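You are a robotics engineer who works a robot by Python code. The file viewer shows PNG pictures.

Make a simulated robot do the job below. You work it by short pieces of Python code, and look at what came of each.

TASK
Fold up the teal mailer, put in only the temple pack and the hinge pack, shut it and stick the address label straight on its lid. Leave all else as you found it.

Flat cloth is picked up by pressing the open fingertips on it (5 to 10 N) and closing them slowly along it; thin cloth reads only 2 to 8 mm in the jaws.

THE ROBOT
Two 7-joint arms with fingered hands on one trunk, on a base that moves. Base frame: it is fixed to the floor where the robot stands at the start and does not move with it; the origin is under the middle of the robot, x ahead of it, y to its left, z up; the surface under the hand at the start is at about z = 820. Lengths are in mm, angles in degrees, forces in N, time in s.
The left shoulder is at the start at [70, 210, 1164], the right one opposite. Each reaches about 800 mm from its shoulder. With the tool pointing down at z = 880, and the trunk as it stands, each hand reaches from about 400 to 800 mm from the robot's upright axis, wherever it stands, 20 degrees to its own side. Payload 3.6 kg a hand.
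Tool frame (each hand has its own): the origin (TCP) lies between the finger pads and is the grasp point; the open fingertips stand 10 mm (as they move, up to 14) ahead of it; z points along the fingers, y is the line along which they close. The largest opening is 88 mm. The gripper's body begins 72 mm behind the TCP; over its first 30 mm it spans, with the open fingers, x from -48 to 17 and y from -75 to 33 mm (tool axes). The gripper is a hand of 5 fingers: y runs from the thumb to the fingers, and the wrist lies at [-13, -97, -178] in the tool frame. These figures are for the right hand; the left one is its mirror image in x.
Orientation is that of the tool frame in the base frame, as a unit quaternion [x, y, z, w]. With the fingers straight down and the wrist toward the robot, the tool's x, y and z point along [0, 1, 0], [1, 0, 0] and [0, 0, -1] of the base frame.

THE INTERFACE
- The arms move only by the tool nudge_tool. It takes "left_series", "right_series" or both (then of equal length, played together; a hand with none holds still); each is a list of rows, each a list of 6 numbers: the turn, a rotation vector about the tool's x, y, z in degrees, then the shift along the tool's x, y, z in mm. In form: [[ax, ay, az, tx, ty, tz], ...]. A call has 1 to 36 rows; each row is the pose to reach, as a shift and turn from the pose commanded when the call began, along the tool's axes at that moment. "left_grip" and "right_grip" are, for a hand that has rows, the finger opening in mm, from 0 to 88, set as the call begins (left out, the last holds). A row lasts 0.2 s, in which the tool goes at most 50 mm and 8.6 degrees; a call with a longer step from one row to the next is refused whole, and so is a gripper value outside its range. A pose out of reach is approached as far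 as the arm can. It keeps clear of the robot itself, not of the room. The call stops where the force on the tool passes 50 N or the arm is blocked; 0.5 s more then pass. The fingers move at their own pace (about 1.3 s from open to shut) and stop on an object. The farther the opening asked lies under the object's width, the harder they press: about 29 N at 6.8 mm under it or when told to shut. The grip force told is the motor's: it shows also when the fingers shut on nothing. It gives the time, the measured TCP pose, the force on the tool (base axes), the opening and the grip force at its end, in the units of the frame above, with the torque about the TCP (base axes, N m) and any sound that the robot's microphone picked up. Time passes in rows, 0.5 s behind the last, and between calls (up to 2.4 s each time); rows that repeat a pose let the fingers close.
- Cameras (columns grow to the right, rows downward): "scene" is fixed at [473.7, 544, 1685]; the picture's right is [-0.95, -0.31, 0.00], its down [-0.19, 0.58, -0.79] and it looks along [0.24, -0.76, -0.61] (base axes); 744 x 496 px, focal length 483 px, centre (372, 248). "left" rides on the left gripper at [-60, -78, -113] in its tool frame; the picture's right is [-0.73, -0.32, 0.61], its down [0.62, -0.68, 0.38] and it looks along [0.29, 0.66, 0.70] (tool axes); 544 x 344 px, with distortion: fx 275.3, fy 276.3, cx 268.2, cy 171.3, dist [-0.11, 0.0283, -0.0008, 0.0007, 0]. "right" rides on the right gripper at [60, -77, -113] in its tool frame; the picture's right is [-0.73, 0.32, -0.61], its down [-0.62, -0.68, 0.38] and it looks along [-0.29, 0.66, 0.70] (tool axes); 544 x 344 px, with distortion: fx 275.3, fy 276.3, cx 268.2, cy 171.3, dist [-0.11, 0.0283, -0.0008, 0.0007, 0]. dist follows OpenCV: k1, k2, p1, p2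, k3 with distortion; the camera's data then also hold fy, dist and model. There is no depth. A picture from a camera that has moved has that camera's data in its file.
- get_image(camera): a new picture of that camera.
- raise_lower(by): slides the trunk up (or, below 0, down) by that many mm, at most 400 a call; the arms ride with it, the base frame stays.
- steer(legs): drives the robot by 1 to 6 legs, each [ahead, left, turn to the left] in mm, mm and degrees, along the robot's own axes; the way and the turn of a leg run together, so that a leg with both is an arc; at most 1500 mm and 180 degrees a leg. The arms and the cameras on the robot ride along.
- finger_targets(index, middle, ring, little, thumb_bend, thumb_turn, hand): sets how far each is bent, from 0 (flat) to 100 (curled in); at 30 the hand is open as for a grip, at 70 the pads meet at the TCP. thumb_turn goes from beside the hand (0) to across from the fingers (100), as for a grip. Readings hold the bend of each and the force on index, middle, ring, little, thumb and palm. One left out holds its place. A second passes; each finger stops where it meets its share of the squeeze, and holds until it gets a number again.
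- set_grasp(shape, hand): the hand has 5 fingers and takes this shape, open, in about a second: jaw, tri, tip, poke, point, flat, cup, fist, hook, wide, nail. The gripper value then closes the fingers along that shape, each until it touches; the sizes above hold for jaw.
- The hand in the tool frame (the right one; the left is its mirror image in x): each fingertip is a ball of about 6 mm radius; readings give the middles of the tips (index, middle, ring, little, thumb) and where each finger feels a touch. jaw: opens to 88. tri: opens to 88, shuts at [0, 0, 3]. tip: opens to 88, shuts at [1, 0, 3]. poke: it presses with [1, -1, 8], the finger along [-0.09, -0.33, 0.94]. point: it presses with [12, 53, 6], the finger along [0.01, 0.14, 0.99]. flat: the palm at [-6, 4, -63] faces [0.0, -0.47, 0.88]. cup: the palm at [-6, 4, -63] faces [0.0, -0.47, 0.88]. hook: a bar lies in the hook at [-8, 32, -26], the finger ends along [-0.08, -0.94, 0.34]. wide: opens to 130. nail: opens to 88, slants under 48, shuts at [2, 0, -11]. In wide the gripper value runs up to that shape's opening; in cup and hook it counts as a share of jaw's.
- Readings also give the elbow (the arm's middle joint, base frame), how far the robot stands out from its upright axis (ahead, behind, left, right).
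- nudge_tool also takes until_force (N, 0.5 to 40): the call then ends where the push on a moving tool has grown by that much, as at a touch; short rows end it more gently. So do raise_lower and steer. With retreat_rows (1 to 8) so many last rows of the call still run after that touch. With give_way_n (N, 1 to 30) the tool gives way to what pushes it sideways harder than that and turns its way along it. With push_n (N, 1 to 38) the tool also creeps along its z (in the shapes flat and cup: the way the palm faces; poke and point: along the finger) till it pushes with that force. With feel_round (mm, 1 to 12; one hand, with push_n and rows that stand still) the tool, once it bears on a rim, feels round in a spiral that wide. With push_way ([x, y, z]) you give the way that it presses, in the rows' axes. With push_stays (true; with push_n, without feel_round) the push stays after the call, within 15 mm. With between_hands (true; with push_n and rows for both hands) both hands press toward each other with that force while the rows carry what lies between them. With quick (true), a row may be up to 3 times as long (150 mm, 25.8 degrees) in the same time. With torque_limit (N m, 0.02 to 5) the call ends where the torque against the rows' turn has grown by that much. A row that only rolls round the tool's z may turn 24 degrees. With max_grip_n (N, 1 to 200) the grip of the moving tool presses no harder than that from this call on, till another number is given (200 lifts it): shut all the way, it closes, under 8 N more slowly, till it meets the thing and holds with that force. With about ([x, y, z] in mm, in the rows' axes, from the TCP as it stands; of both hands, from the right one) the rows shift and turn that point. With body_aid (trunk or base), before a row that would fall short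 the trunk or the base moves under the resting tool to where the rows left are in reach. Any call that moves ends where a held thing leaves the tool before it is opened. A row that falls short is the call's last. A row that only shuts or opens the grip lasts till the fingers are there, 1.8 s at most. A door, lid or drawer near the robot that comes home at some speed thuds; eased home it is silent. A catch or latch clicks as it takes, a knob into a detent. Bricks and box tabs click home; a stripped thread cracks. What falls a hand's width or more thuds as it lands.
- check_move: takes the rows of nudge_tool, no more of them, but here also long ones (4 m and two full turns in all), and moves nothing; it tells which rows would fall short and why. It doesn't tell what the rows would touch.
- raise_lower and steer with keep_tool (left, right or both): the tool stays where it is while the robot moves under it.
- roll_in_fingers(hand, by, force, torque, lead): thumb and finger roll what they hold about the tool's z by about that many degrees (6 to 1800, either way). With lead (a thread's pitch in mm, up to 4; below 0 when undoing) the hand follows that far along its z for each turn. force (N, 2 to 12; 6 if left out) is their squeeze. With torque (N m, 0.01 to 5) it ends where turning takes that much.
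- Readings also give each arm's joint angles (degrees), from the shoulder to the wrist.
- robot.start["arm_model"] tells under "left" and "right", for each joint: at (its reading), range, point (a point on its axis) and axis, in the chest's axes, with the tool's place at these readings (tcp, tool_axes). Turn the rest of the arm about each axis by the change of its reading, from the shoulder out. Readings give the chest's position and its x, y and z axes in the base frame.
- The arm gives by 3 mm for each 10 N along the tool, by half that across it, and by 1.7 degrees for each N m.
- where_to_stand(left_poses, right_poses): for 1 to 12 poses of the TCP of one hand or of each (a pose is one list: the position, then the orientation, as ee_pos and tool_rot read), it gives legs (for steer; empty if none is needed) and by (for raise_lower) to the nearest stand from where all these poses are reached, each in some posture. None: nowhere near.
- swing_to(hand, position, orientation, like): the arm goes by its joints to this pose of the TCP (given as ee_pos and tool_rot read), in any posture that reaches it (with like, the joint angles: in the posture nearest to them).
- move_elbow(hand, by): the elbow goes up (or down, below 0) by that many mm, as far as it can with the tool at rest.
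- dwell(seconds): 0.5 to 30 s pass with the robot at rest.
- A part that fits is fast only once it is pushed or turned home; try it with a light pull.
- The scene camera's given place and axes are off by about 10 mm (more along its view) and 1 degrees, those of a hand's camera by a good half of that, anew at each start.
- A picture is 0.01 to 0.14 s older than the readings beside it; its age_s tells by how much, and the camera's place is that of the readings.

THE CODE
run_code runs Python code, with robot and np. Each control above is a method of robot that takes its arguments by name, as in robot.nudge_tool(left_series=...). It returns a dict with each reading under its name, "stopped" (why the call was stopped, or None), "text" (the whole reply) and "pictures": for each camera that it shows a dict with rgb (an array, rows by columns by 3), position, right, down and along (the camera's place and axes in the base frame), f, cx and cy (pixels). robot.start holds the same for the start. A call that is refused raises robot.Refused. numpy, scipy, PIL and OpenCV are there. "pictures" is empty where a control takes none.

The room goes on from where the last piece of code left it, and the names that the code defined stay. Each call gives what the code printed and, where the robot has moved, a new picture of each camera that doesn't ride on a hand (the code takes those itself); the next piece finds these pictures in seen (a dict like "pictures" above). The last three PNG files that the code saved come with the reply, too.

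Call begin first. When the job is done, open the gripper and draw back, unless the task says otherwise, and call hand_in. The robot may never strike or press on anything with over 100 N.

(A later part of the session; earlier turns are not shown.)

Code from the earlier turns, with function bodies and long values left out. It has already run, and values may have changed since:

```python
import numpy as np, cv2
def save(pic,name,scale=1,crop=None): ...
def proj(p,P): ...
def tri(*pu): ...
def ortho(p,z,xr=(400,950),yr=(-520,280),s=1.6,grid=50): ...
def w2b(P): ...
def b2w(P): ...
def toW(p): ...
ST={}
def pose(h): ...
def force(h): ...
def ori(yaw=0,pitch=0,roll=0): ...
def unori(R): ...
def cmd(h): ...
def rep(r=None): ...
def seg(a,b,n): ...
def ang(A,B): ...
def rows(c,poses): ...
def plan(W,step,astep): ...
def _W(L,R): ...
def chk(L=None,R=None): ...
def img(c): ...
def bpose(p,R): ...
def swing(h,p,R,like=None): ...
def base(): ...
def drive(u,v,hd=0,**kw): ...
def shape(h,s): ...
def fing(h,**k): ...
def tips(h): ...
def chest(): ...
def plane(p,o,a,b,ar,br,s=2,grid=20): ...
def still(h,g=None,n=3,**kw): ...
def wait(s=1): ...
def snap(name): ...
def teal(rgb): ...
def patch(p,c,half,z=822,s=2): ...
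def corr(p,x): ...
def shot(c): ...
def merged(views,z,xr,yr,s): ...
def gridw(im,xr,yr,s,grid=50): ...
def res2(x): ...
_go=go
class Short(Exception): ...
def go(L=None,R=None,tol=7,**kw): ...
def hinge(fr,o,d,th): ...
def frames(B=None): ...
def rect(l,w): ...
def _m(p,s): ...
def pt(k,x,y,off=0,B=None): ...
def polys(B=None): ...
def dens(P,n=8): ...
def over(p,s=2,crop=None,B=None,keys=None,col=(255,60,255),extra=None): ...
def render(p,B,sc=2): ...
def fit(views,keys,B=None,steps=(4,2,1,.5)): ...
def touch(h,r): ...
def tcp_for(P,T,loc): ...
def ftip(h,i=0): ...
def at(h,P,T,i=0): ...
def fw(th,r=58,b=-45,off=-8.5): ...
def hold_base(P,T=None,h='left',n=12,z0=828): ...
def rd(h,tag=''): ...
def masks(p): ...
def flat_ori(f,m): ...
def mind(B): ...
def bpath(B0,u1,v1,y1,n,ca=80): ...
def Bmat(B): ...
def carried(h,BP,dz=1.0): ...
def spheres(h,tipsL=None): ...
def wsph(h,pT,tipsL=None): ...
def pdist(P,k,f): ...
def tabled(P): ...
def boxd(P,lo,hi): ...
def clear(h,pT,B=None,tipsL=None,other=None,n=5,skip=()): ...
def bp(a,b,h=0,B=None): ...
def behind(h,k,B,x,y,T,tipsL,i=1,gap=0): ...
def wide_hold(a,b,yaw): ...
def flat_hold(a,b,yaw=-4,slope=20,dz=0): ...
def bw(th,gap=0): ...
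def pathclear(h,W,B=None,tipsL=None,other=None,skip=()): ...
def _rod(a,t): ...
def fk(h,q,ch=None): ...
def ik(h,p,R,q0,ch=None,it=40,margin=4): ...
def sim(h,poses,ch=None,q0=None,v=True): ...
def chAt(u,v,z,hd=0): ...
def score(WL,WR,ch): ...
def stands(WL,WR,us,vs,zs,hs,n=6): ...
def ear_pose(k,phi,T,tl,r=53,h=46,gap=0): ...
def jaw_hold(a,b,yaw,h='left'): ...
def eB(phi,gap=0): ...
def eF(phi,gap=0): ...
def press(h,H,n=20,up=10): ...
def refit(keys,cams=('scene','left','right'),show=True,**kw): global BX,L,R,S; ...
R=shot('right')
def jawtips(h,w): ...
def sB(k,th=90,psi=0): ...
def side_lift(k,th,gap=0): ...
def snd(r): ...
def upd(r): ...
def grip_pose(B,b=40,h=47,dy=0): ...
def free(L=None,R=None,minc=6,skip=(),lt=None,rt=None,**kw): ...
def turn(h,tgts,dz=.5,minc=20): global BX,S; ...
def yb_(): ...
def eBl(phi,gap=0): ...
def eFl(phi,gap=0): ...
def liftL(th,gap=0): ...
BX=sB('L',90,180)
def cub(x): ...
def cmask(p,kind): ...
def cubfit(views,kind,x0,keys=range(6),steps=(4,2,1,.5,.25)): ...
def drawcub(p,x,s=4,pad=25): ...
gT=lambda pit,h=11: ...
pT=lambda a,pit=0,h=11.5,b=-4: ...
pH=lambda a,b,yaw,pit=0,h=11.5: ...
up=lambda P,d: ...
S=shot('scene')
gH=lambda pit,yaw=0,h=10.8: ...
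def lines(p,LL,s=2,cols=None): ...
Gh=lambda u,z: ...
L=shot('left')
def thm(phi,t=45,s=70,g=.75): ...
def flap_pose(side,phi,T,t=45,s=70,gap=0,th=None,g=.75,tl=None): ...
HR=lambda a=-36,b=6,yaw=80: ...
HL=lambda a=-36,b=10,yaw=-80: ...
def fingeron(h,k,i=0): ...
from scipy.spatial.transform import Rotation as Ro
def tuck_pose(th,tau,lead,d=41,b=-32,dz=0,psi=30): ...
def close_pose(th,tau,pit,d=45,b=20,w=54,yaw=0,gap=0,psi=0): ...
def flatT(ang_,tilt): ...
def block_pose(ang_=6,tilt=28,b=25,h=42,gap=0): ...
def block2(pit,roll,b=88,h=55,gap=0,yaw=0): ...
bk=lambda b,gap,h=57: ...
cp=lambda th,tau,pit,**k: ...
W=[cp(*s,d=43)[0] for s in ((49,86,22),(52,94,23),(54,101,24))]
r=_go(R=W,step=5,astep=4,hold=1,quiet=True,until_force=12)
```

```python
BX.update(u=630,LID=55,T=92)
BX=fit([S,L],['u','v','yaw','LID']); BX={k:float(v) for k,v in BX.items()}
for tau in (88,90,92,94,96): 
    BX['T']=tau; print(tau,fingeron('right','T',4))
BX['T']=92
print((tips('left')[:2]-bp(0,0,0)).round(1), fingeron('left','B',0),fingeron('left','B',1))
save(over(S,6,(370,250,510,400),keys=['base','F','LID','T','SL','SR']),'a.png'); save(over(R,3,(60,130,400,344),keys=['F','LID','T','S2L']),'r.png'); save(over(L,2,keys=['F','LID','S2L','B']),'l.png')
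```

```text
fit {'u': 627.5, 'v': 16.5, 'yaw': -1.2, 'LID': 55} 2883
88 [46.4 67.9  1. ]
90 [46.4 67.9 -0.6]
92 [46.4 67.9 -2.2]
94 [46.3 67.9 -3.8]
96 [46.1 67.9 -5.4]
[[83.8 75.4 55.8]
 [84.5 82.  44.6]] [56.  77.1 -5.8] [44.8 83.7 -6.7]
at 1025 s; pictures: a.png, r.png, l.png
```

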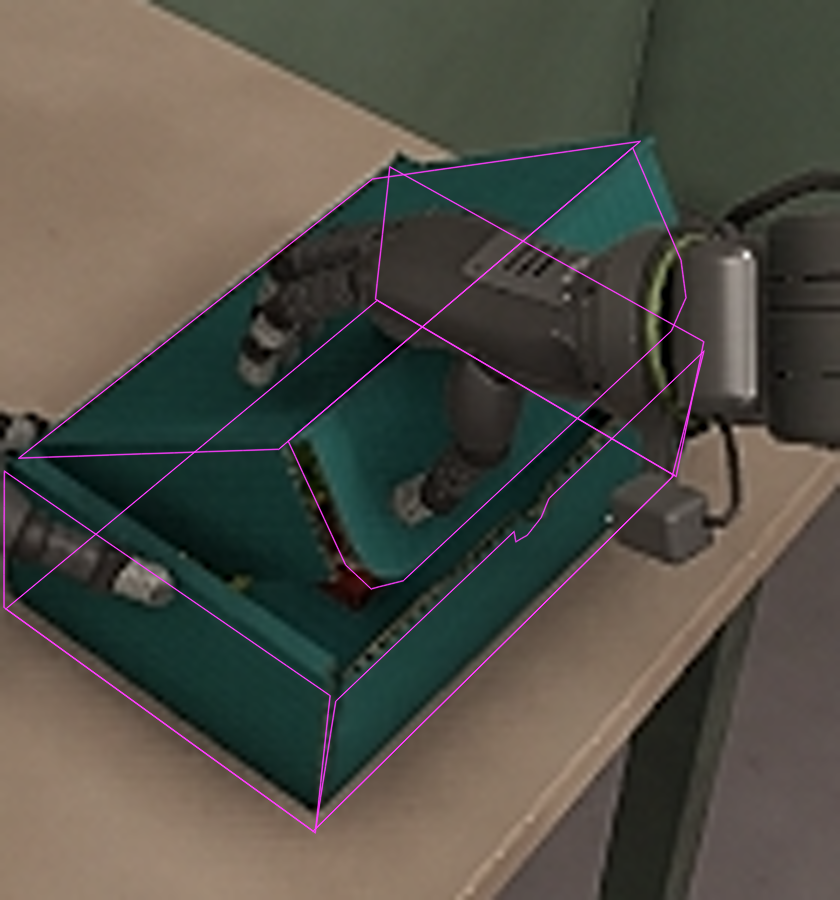

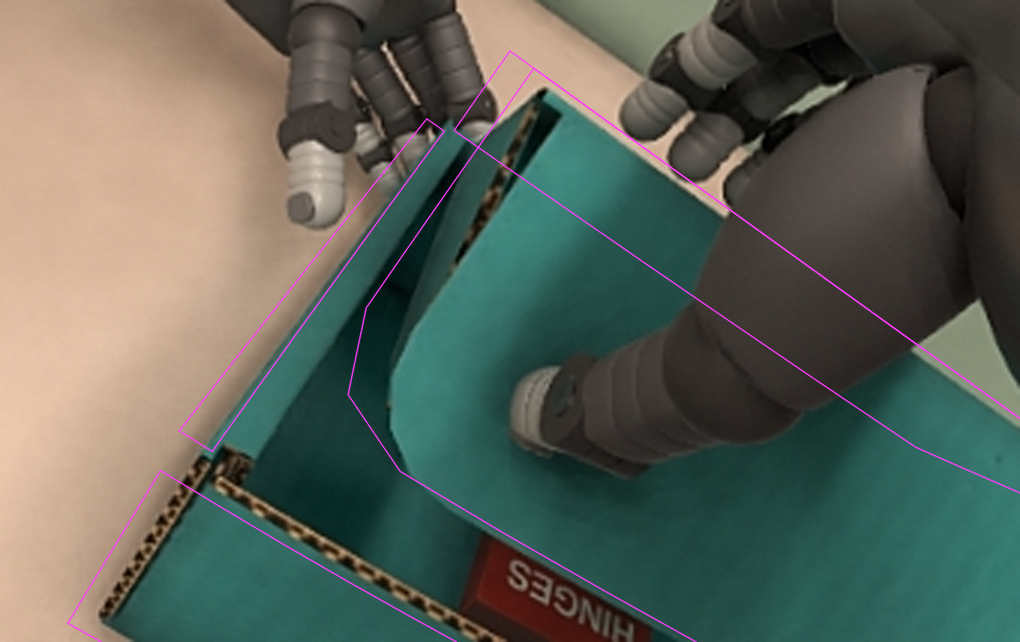

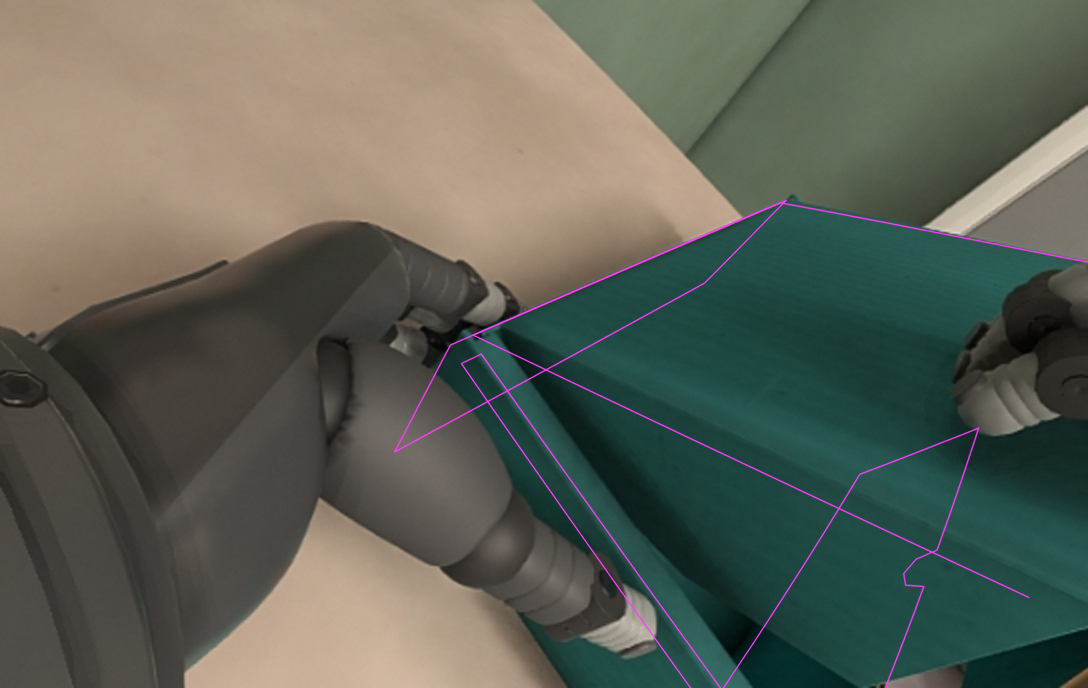

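```python
from scipy.optimize import least_squares
def px(uv,s,o=(0,0)): return np.array([o[0]+uv[0]/s-.5,o[1]+uv[1]/s-.5])
def ptfit(obs,keys,B0=None,lines_=()):
    B0=dict(B0 or BX)
    def res(x):
        B=dict(B0,**dict(zip(keys,x))); r=[]
        for p,uv,f in obs:
            P=f(B); dist=np.linalg.norm(P-p['position']); r+=list((proj(p,P[None])[0]-uv)*dist/p['f'] if 'f' in p else 0)
        for p,uv,f in lines_:
            P=np.array(f(B)); q=proj(p,np.linspace(P[0],P[1],200)); i=np.argmin(np.linalg.norm(q-uv,axis=1)); i=min(max(i,1),198); t=q[i+1]-q[i-1]; t/=np.linalg.norm(t)
            r.append(np.cross(t,uv-q[i])*np.linalg.norm(P[0]+(P[1]-P[0])*i/199-p['position'])/p['f'])
        return np.array(r)
    o=least_squares(res,[B0[k] for k in keys],diff_step=1e-3,x_scale=1); print(dict(zip(keys,o.x.round(1))),o.fun.round(1)); return dict(B0,**{k:float(v) for k,v in zip(keys,o.x)})
so=(370,250); ro=(60,130)
obs=[(S,px((318,810),6,so),lambda B:bp(-76.5,119.5,-2,B)),(S,px((400,153),6,so),lambda B:bp(78,-117,75,B)),
(S,px((652,137),6,so),lambda B:pt('LID',147,-107.5,-1.5,B)),(S,px((290,438),6,so),lambda B:pt('LID',147,107.5,-1.5,B)),(S,px((535,520),6,so),lambda B:pt('F',61,0,-1,B)),
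(R,px((545,90),3,ro),lambda B:pt('LID',147,107.5,-1.5,B)),(R,px((217,483),3,ro),lambda B:pt('F',72,-114,-1,B)),(R,px((103,615),3,ro),lambda B:bp(-76.5,119,-1,B)),
(L,px((793,197),2),lambda B:bp(78,-117,75,B)),(L,px((466,330),2),lambda B:bp(77,118,75,B))]
ln=[(R,px((440,505),3,ro),lambda B:(pt('T',65,100,-1,B),pt('T',65,0,-1,B))),(R,px((690,640),3,ro),lambda B:(pt('T',65,100,-1,B),pt('T',65,0,-1,B))),(S,px((470,520),6,so),lambda B:(pt('T',65,100,-1,B),pt('T',65,0,-1,B))),(S,px((590,408),6,so),lambda B:(pt('T',65,100,-1,B),pt('T',65,-80,-1,B)))]
BX.update(v=10)
BX=ptfit(obs,['u','v','yaw','LID','T'],lines_=ln)
print(fingeron('right','T',4),fingeron('right','LID',1),fingeron('left','B',0),fingeron('left','B',1))
save(over(S,6,(370,250,510,400),keys=['base','F','LID','T','SL','SR']),'a.png'); save(over(R,3,(60,130,400,344),keys=['F','LID','T','S2L']),'r.png')
```

```text
{'u': np.float64(630.6), 'v': np.float64(6.8), 'yaw': np.float64(-2.2), 'LID': np.float64(57.1), 'T': np.float64(89.2)} [-1.   3.5 -0.8 -1.1  1.9  0.1  0.4 -0.2  0.  -0.2  0.3 -0.3  0.7 -0.3 -2.3  2.1  0.4 -3.1 -0.1 -3.7  1.4 -0.7  0.4 -0.8]
[43.7 76.3 -5.4] [114.6  71.5 -13.3] [55.8 88.  -1. ] [44.6 94.6 -1.7]
at 1025 s; pictures: a.png, r.png
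```

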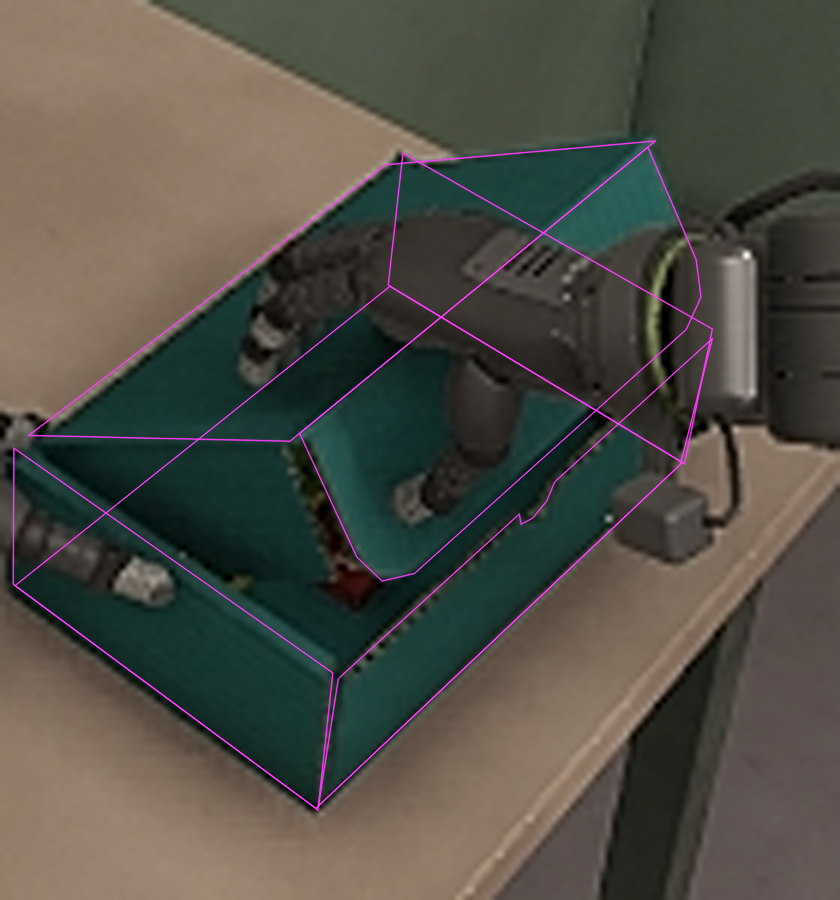

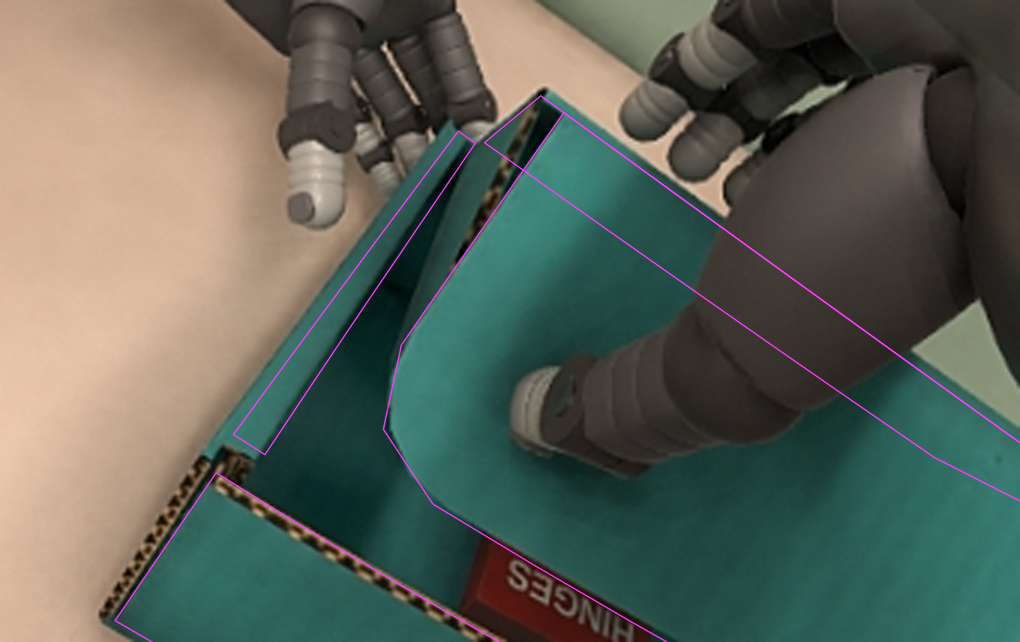

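```python
def thumb_go(seq,d=43.5,b=76,off=-5.4,**kw):
    p,T0=cmd('right'); loc=(tips('right')[4]-p)@T0; W=[]
    for th,tau,pit in seq:
        B=dict(BX,LID=th,T=tau); T=ori(0.4,pit)@Ro.from_euler('y',8,degrees=True).as_matrix(); W.append((pt('T',d,b,off,B)-T@loc,T))
    kw.setdefault('until_force',12); r=_go(R=W,step=4,astep=4,hold=1,quiet=True,**kw); rd('right'); print(r['stopped'],ST['left_finger forces']); BX.update(LID=seq[-1][0],T=seq[-1][1])
def look():
    refit([],show=False)
    print(fingeron('right','T',4),fingeron('right','LID',1),fingeron('left','B',0),fingeron('left','B',1))
    save(over(S,6,(370,250,510,400),keys=['base','F','LID','T','SL','SR']),'a.png'); save(over(R,3,(60,130,400,344),keys=['F','LID','T','S2L']),'r.png'); save(S,'s.png',6,crop=(370,250,510,400))
thumb_go([(58,97,25),(61,103,26),(63.5,104,27)]); look()
```

```text
F [-3.4 -0.1  1.9] ff [0.0, 0.0, 0.0, 0.0, 4.1, 0.0] | other [ 2.6 -0.7 -0.6]
None [0.9, 2.0, 0.1, 0.0, 0.0, 0.0]
[43.6 76.7 -6.6] [101.   71.6 -10.6] [57.4 89.5 -2.1] [45.2 95.4 -2.1]
at 1027 s; pictures: scene, a.png, r.png, s.png
```

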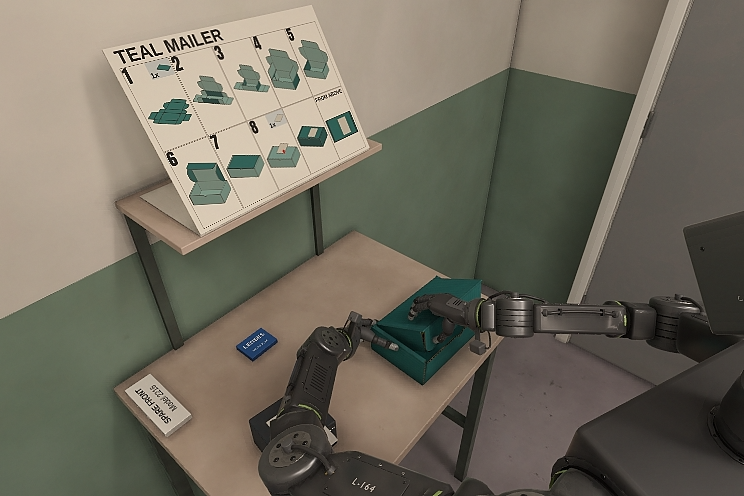

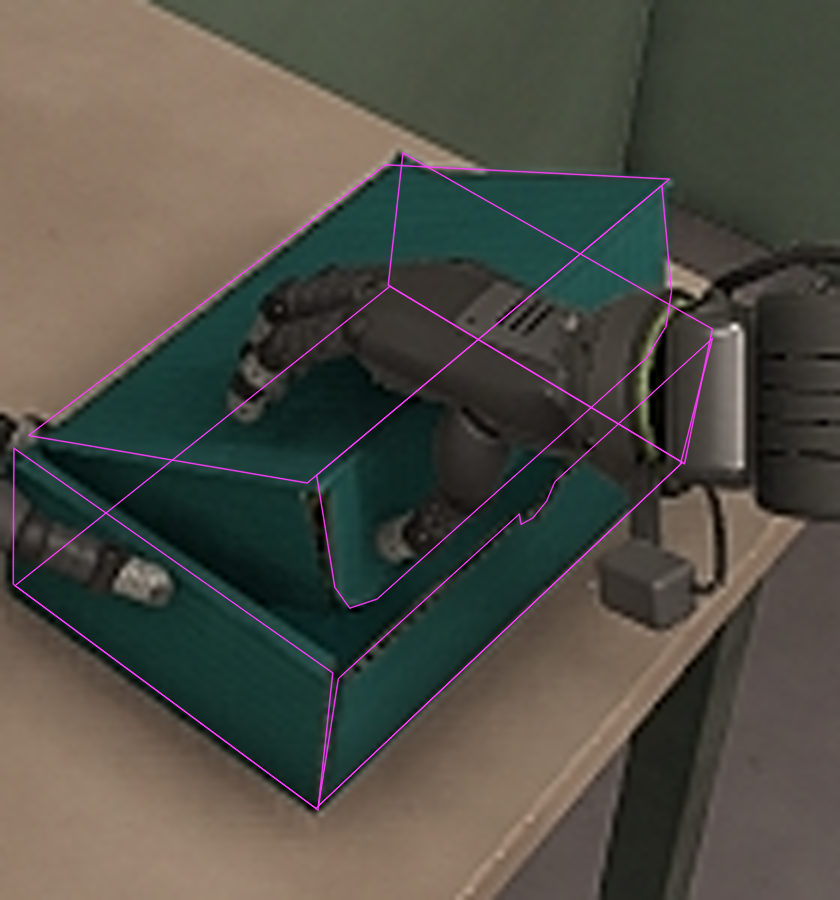

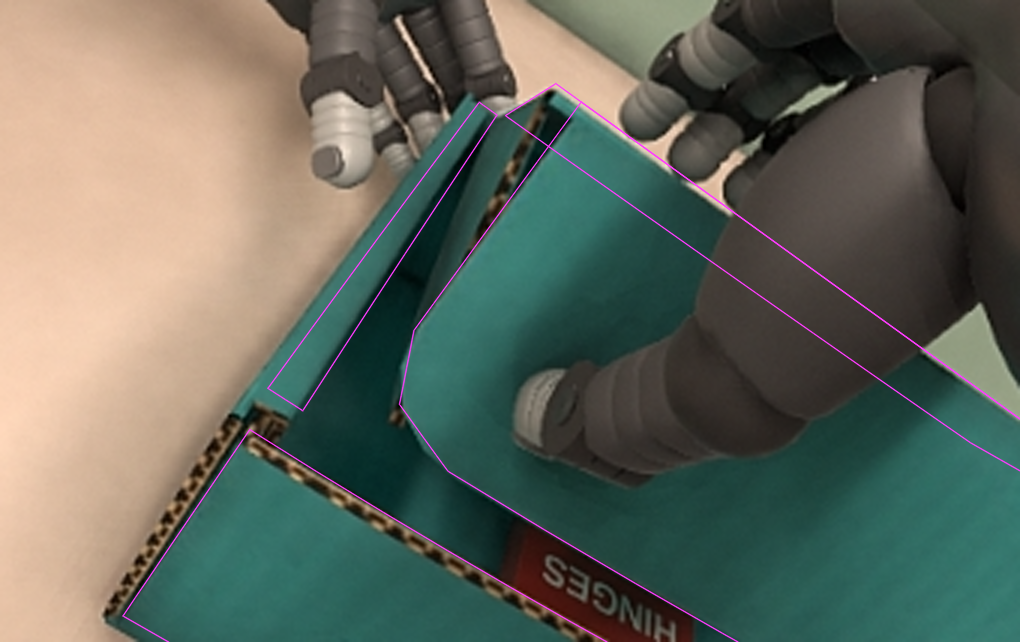

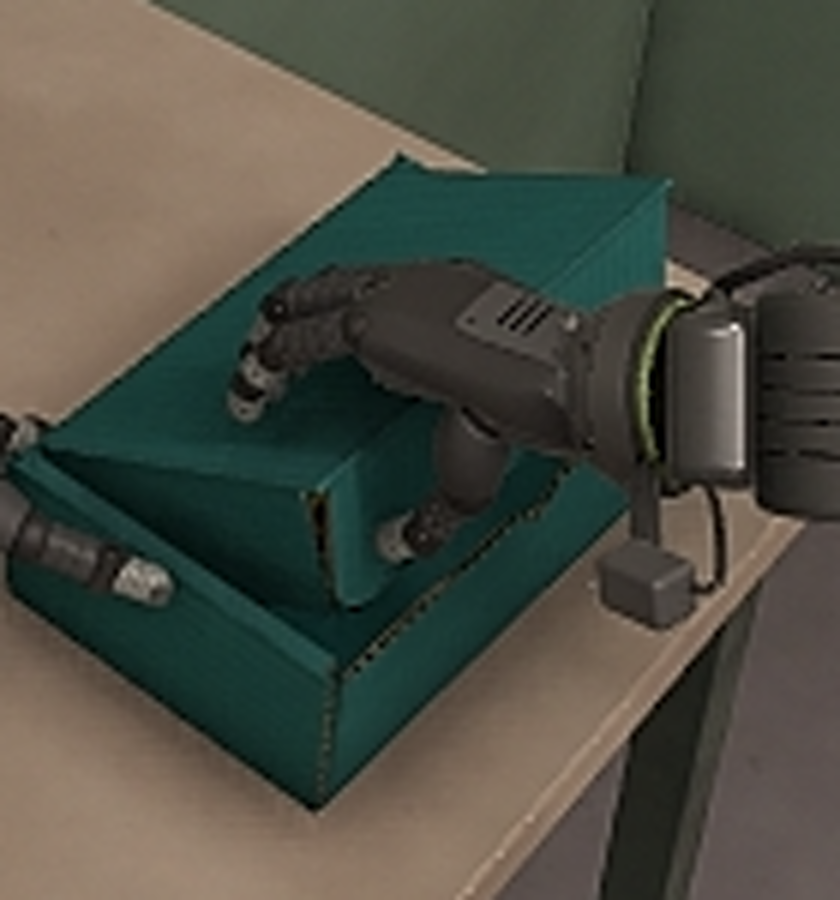

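```python
thumb_go([(66,103.5,27),(68.5,102,27.5),(71,100,28)],until_force=6); look()
```

```text
F [-2.5  0.3  2.1] ff [0.0, 0.0, 0.0, 0.0, 2.8, 0.0] | other [ 2.7 -1.   0.2]
None [1.0, 1.9, 0.1, 0.0, 0.0, 0.0]
[43.6 76.2 -4. ] [96.5 70.5 -5.7] [57.4 89.4 -2.2] [45.2 95.3 -2.2]
at 1029 s; pictures: scene, a.png, r.png, s.png
```

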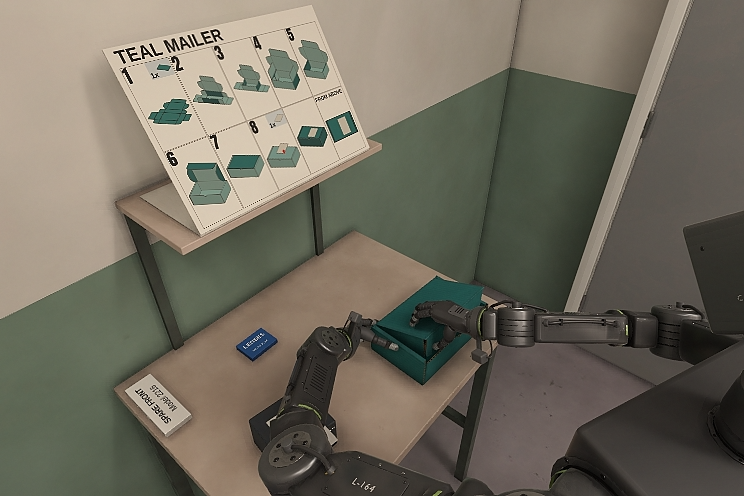

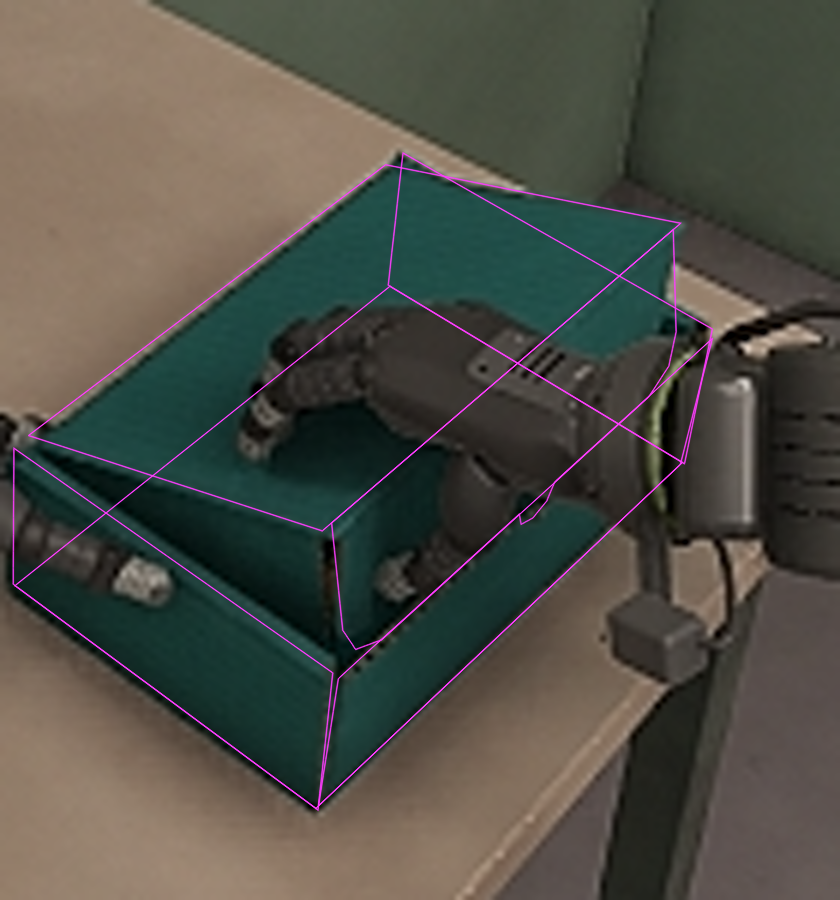

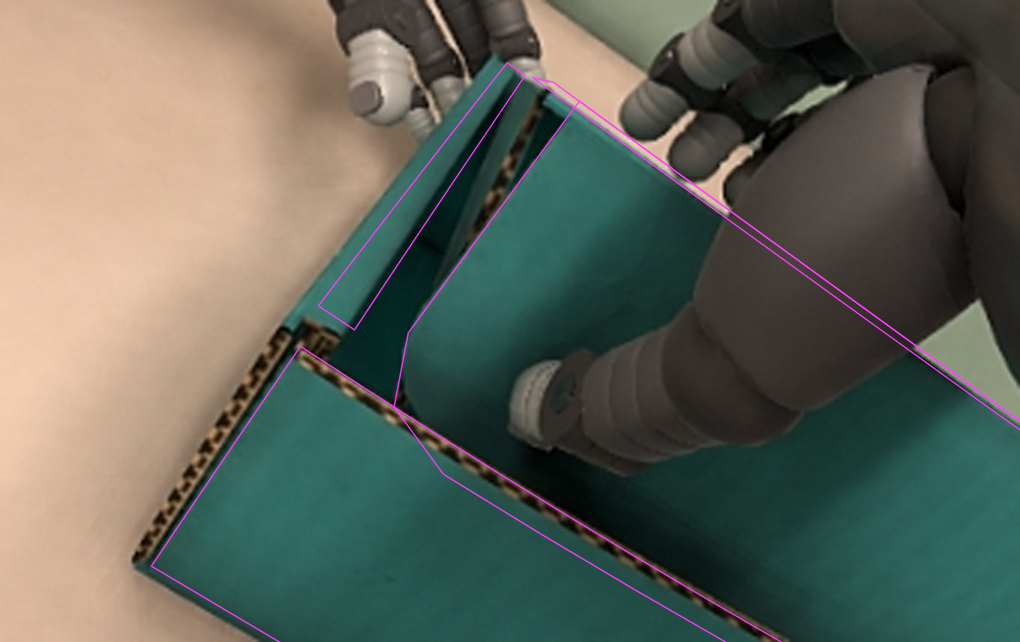

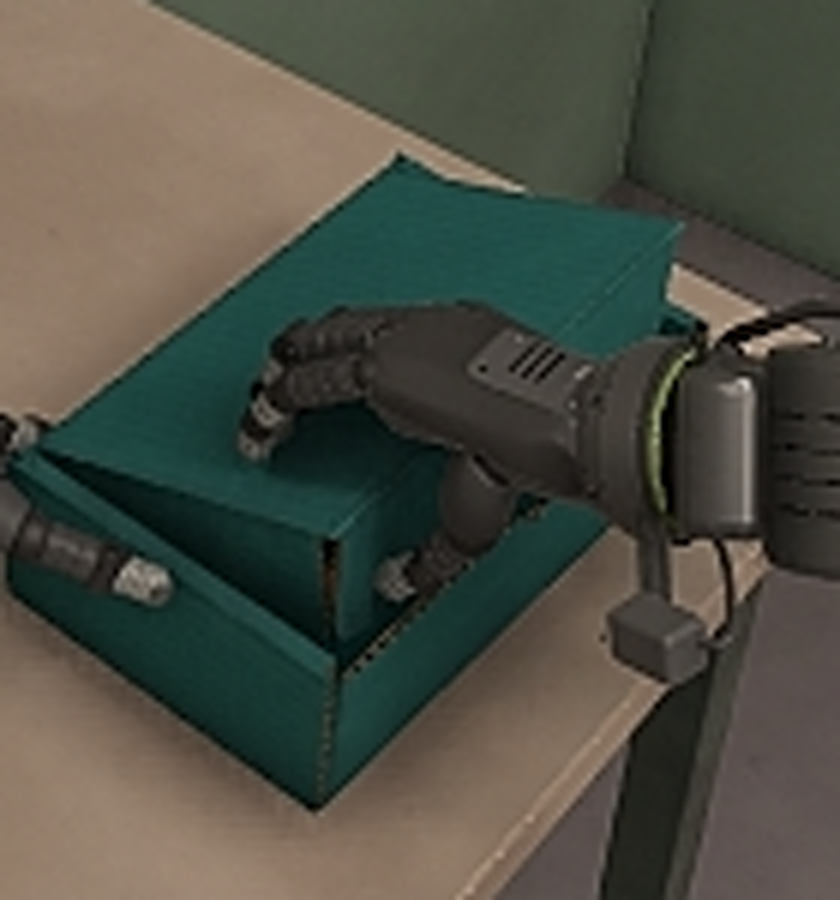

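```python
def lid_go(seq,b=70,off=-4.5,uf=9,step=4):
    p,T0=cmd('right'); loc=(tips('right')[1]-p)@T0; W=[]
    for th,s,pit in seq:
        B=dict(BX,LID=th); T=ori(0.4,pit)@Ro.from_euler('y',4,degrees=True).as_matrix(); W.append((pt('LID',s,b,off,B)-T@loc,T))
    r=_go(R=W,step=step,astep=4,hold=1,quiet=True,until_force=uf); rd('right'); print(r['stopped'],ST['left_finger forces']); BX.update(LID=seq[-1][0])
lid_go([(72.5,98,24),(74.5,108,24),(76.5,119,24),(81,122,24)]); BX['T']=93; look()
```

```text
F [ 1.3 -0.3  5.3] ff [0.4, 2.0, 0.0, 0.0, 3.3, 0.1] | other [-0.5 -0.2  0.2]
None [0.0, 0.0, 0.0, 0.1, 0.0, 0.0]
[ 24.7  75.8 -25.4] [119.3  69.9  -7.9] [56.5 88.3  1.7] [43.7 96.1 -0.3]
at 1033 s; pictures: scene, a.png, r.png, s.png
```

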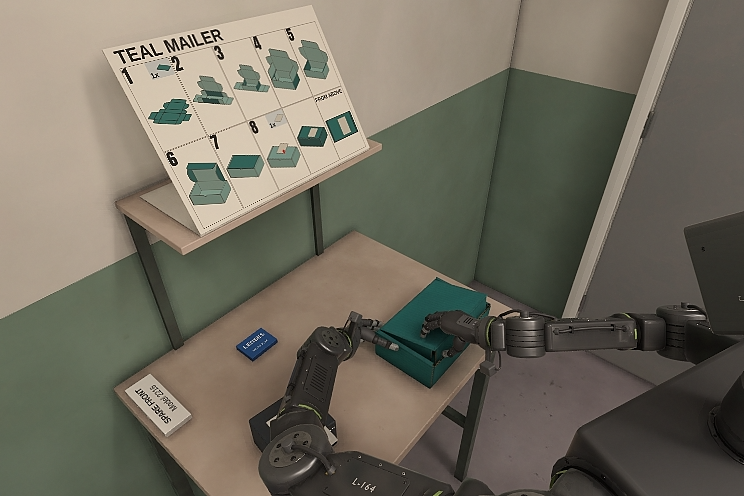

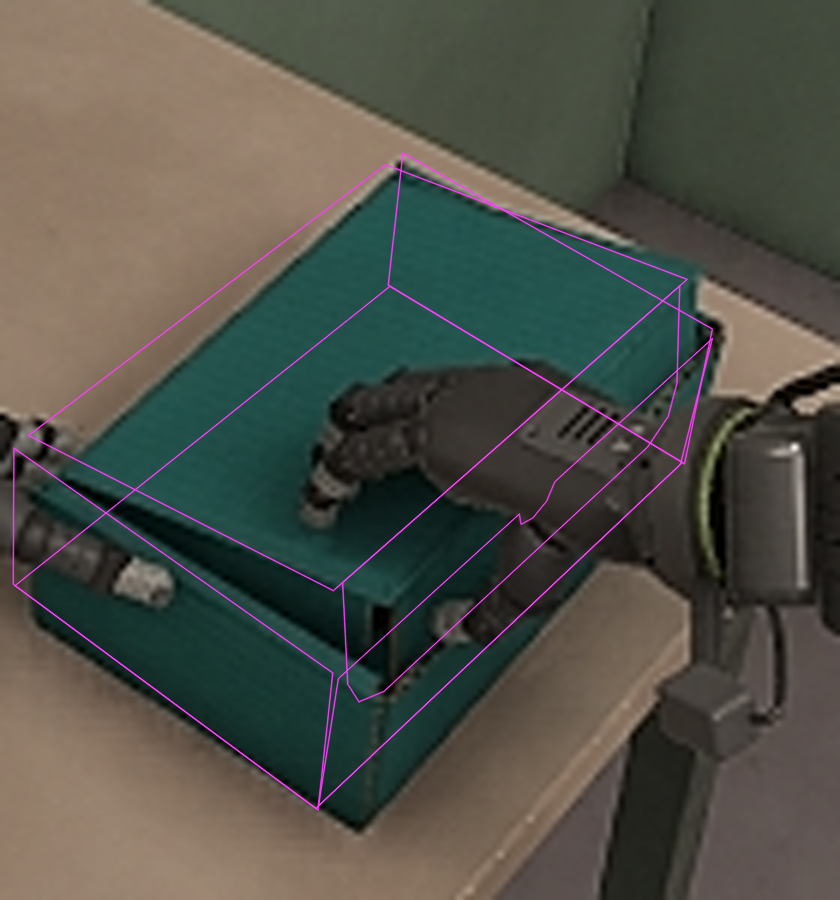

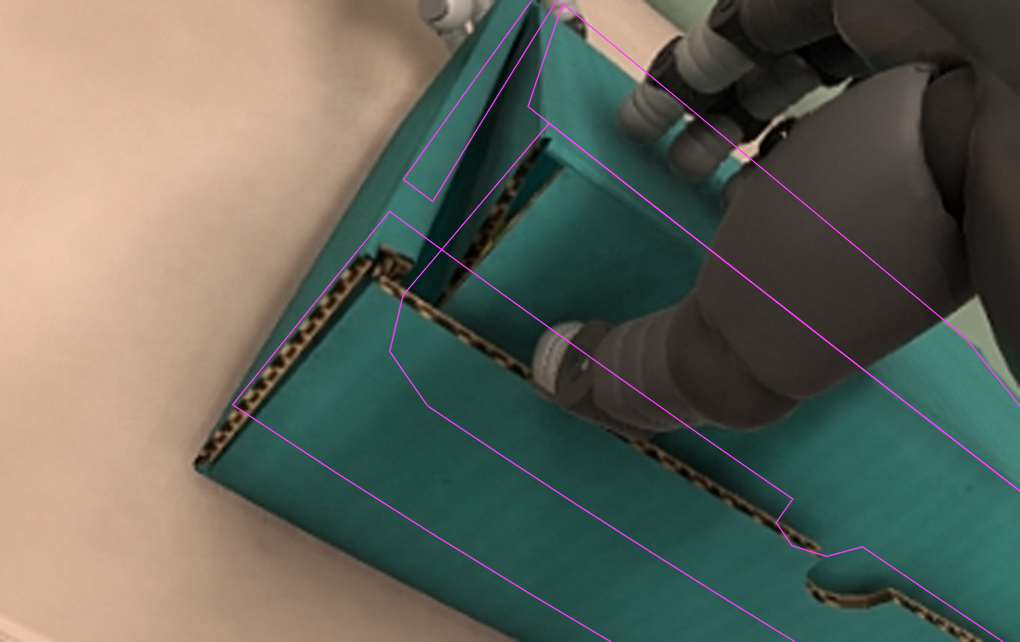

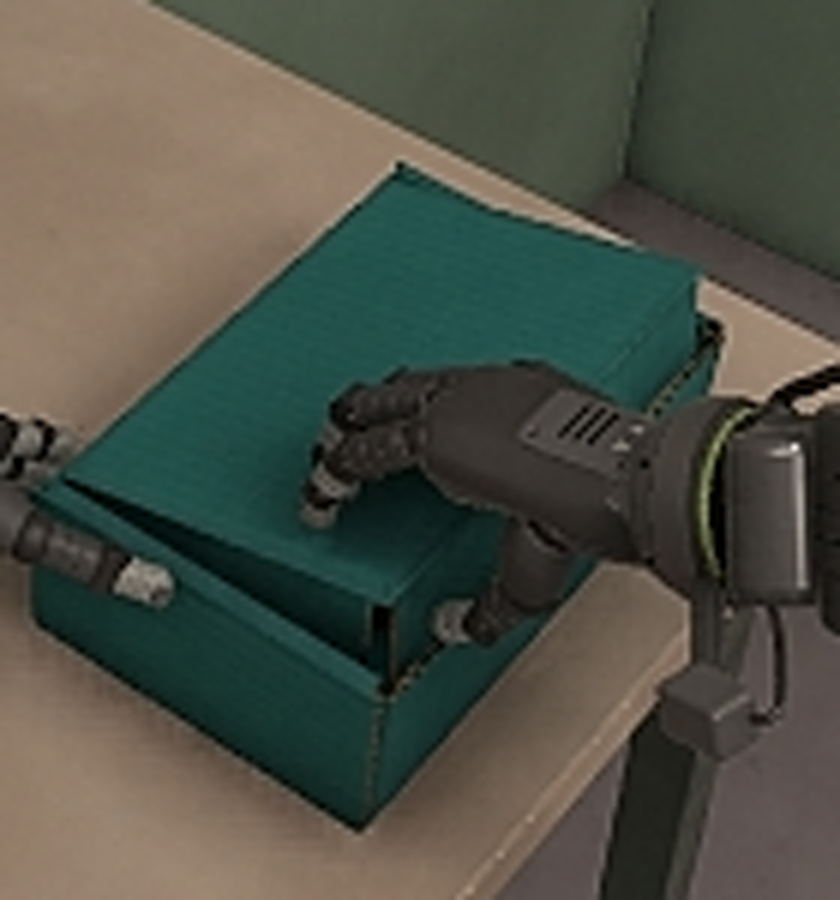

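```python
obs=[(S,px((360,832),6,so),lambda B:bp(-76.5,119.5,-2,B)),(S,px((400,163),6,so),lambda B:bp(78,-117,75,B)),(S,px((33,492),6,so),lambda B:bp(77,119,75,B)),
(S,px((700,270),6,so),lambda B:pt('LID',147,-107.5,-1.5,B)),(S,px((385,603),6,so),lambda B:pt('LID',147,107.5,-1.5,B)),
(R,px((548,138),3,ro),lambda B:pt('LID',147,107.5,-1.5,B)),(R,px((380,278),3,ro),lambda B:pt('F',72,-114,-1,B)),(R,px((200,466),3,ro),lambda B:bp(-76.5,119,-1,B)),(R,px((850,600),3,ro),lambda B:pt('F',61,0,-1,B))]
BX=ptfit(obs,['u','v','yaw','LID'])
print(fingeron('right','F',4),fingeron('right','LID',1))
p,T=cmd('right'); M=tips('right')[1]; loc=(M-p)@T
T2=ori(0.4,16)@Ro.from_euler('y',2,degrees=True).as_matrix()
r=_go(R=(M-T2@loc,T2),step=4,astep=3,hold=1,quiet=True); rd('right')
p,T=cmd('right'); 
r=_go(R=[(p-5*T[:,1],T),(p-10*T[:,1],T),(p-14*T[:,1],T),(p-16*T[:,1],T)],rg=86,step=6,hold=2,quiet=True); rd('right'); look(); print(fingeron('right','F',4))
```

```text
{'u': np.float64(620.9), 'v': np.float64(6.5), 'yaw': np.float64(1.4), 'LID': np.float64(79.9)} [ 1.1  2.  -1.5 -2.1  0.3 -5.   1.3 -0.4 -0.7 -1.  -0.1  1.4  1.5  2.1 -1.2  2.4 -8.9 -0.3]
[ 80.4 -81.6  -2.4] [105.6  72.3  -8.6]
 F [-0.5 -0.2  0.9] ff [0.1, 0.8, 0.0, 0.0, 0.0, 0.0] | other [-0.5 -0.2 -0.5]
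 F [0.2 0.1 0.2] ff [0.0, 0.4, 0.0, 0.0, 0.0, 0.1] | other [ 0.6 -0.4  0.1]
[ 37.4  82.1 -50.2] [106.4  73.2  -5.2] [ 56.9  83.5 -13.5] [ 44.2  91.2 -16.1]
[ 76.5 -82.1 -43.5]
at 1040 s; pictures: scene, a.png, r.png, s.png
```

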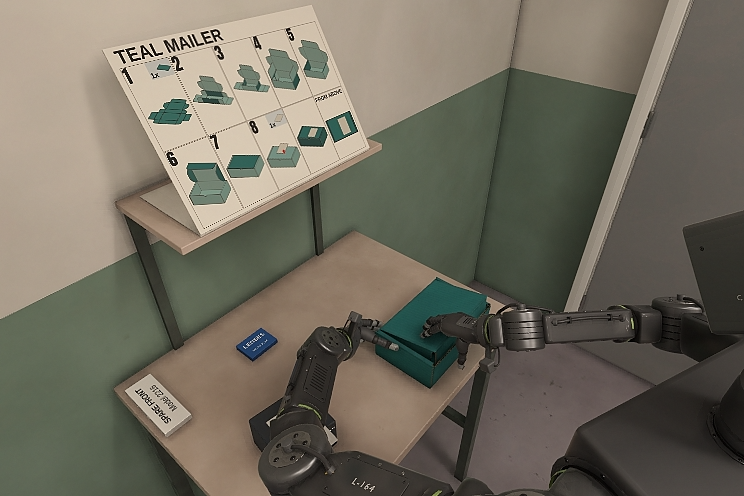

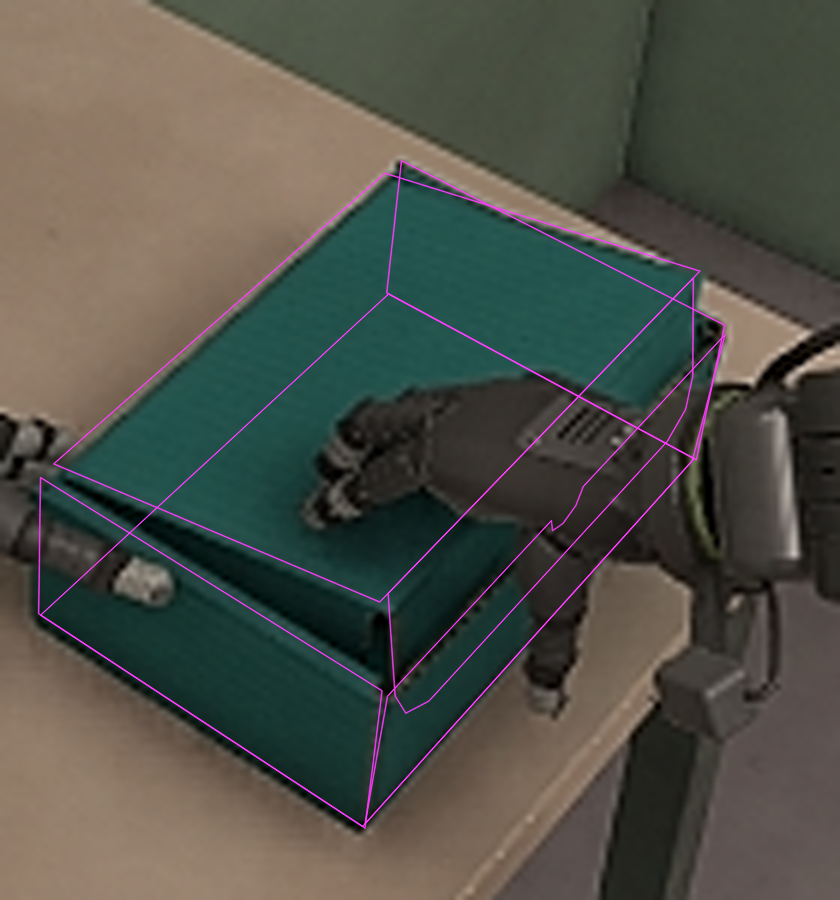

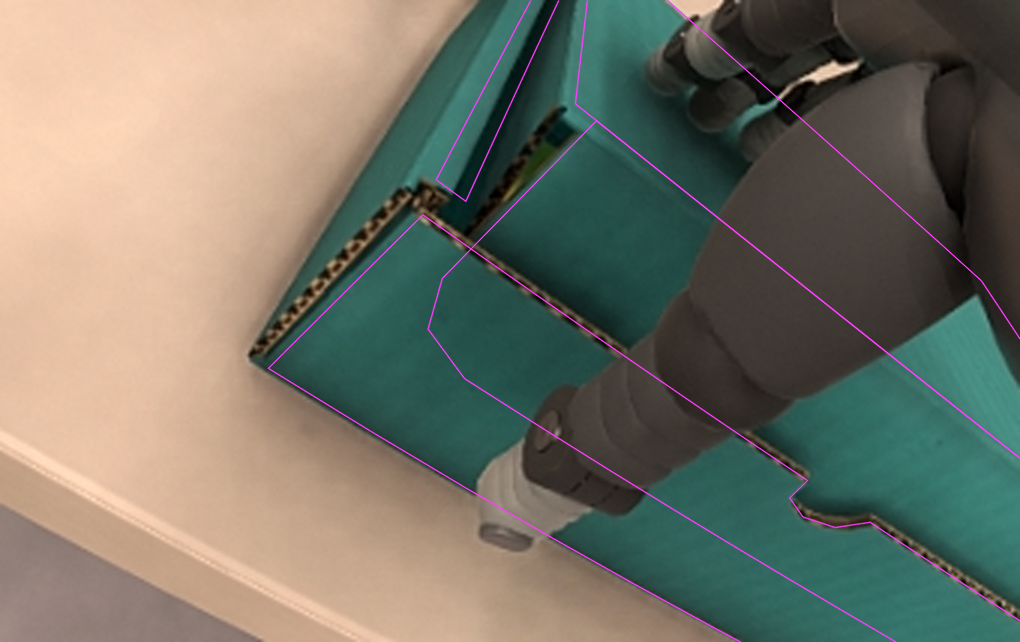

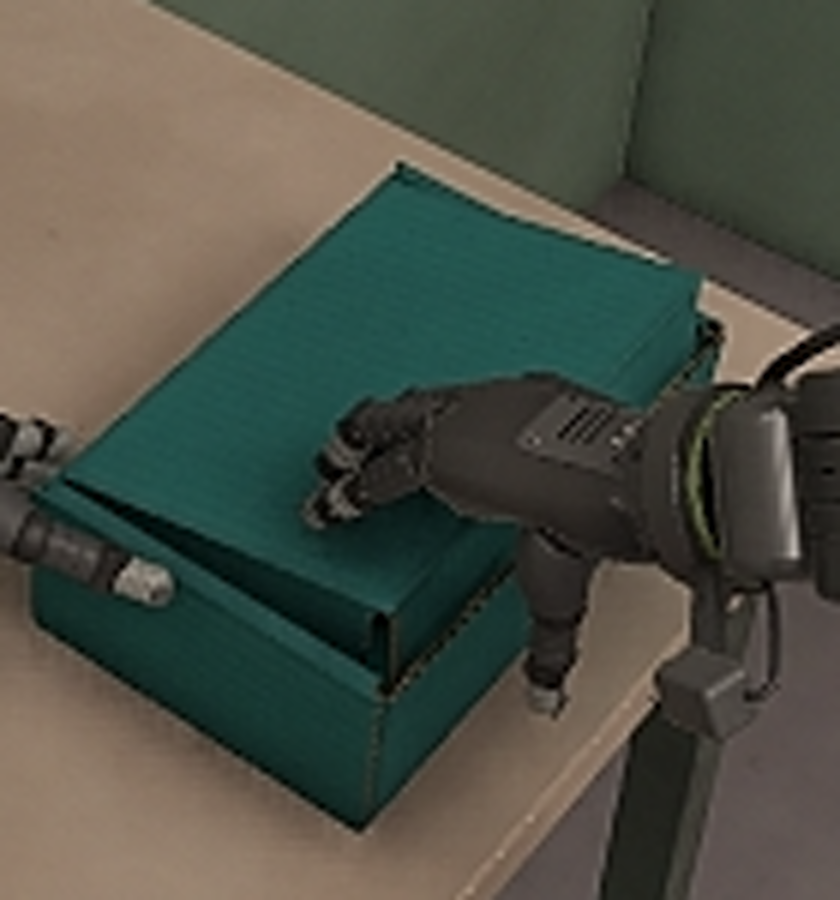

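```python
p,T=cmd('right'); M=tips('right')[1]; loc=(M-p)@T
def lidpush(th,uf=7):
    r=_go(R=(pt('LID',107,73,-5,dict(BX,LID=th))-T@loc,T),step=3,hold=1,quiet=True,until_force=uf); rd('right',th); print((tips('right')[1]-bp(0,0,0)).round(1)); return r['stopped']
for th in (84,88,90.5,92):
    if lidpush(th): break
BX.update(LID=th,T=89); look()
```

```text
84 F [ 0.4 -1.1  1.7] ff [0.3, 1.4, 0.1, 0.0, 0.0, 0.0] | other [ 0.2 -0.1  0.2]
[-28.4  72.8  93.7]
88 F [0.5 0.2 0.9] ff [0.0, 1.6, 0.1, 0.0, 0.0, 0.0] | other [-1.6  0.4 -0.2]
[-31.4  72.1  86.2]
90.5 F [ 1.1 -0.7  1.3] ff [0.0, 1.5, 0.0, 0.1, 0.0, 0.1] | other [-0.8 -0.8  0.3]
[-32.2  72.9  80.7]
92 F [-0.3  0.3  1.4] ff [0.1, 1.4, 0.0, 0.0, 0.0, 0.0] | other [0.7 0.4 0.1]
[-33.1  72.3  78.2]
[ 21.8  81.8 -56.6] [108.4  73.1  -4.7] [ 57.   83.5 -13.4] [ 44.3  91.3 -16. ]
at 1048 s; pictures: scene, a.png, r.png, s.png
```

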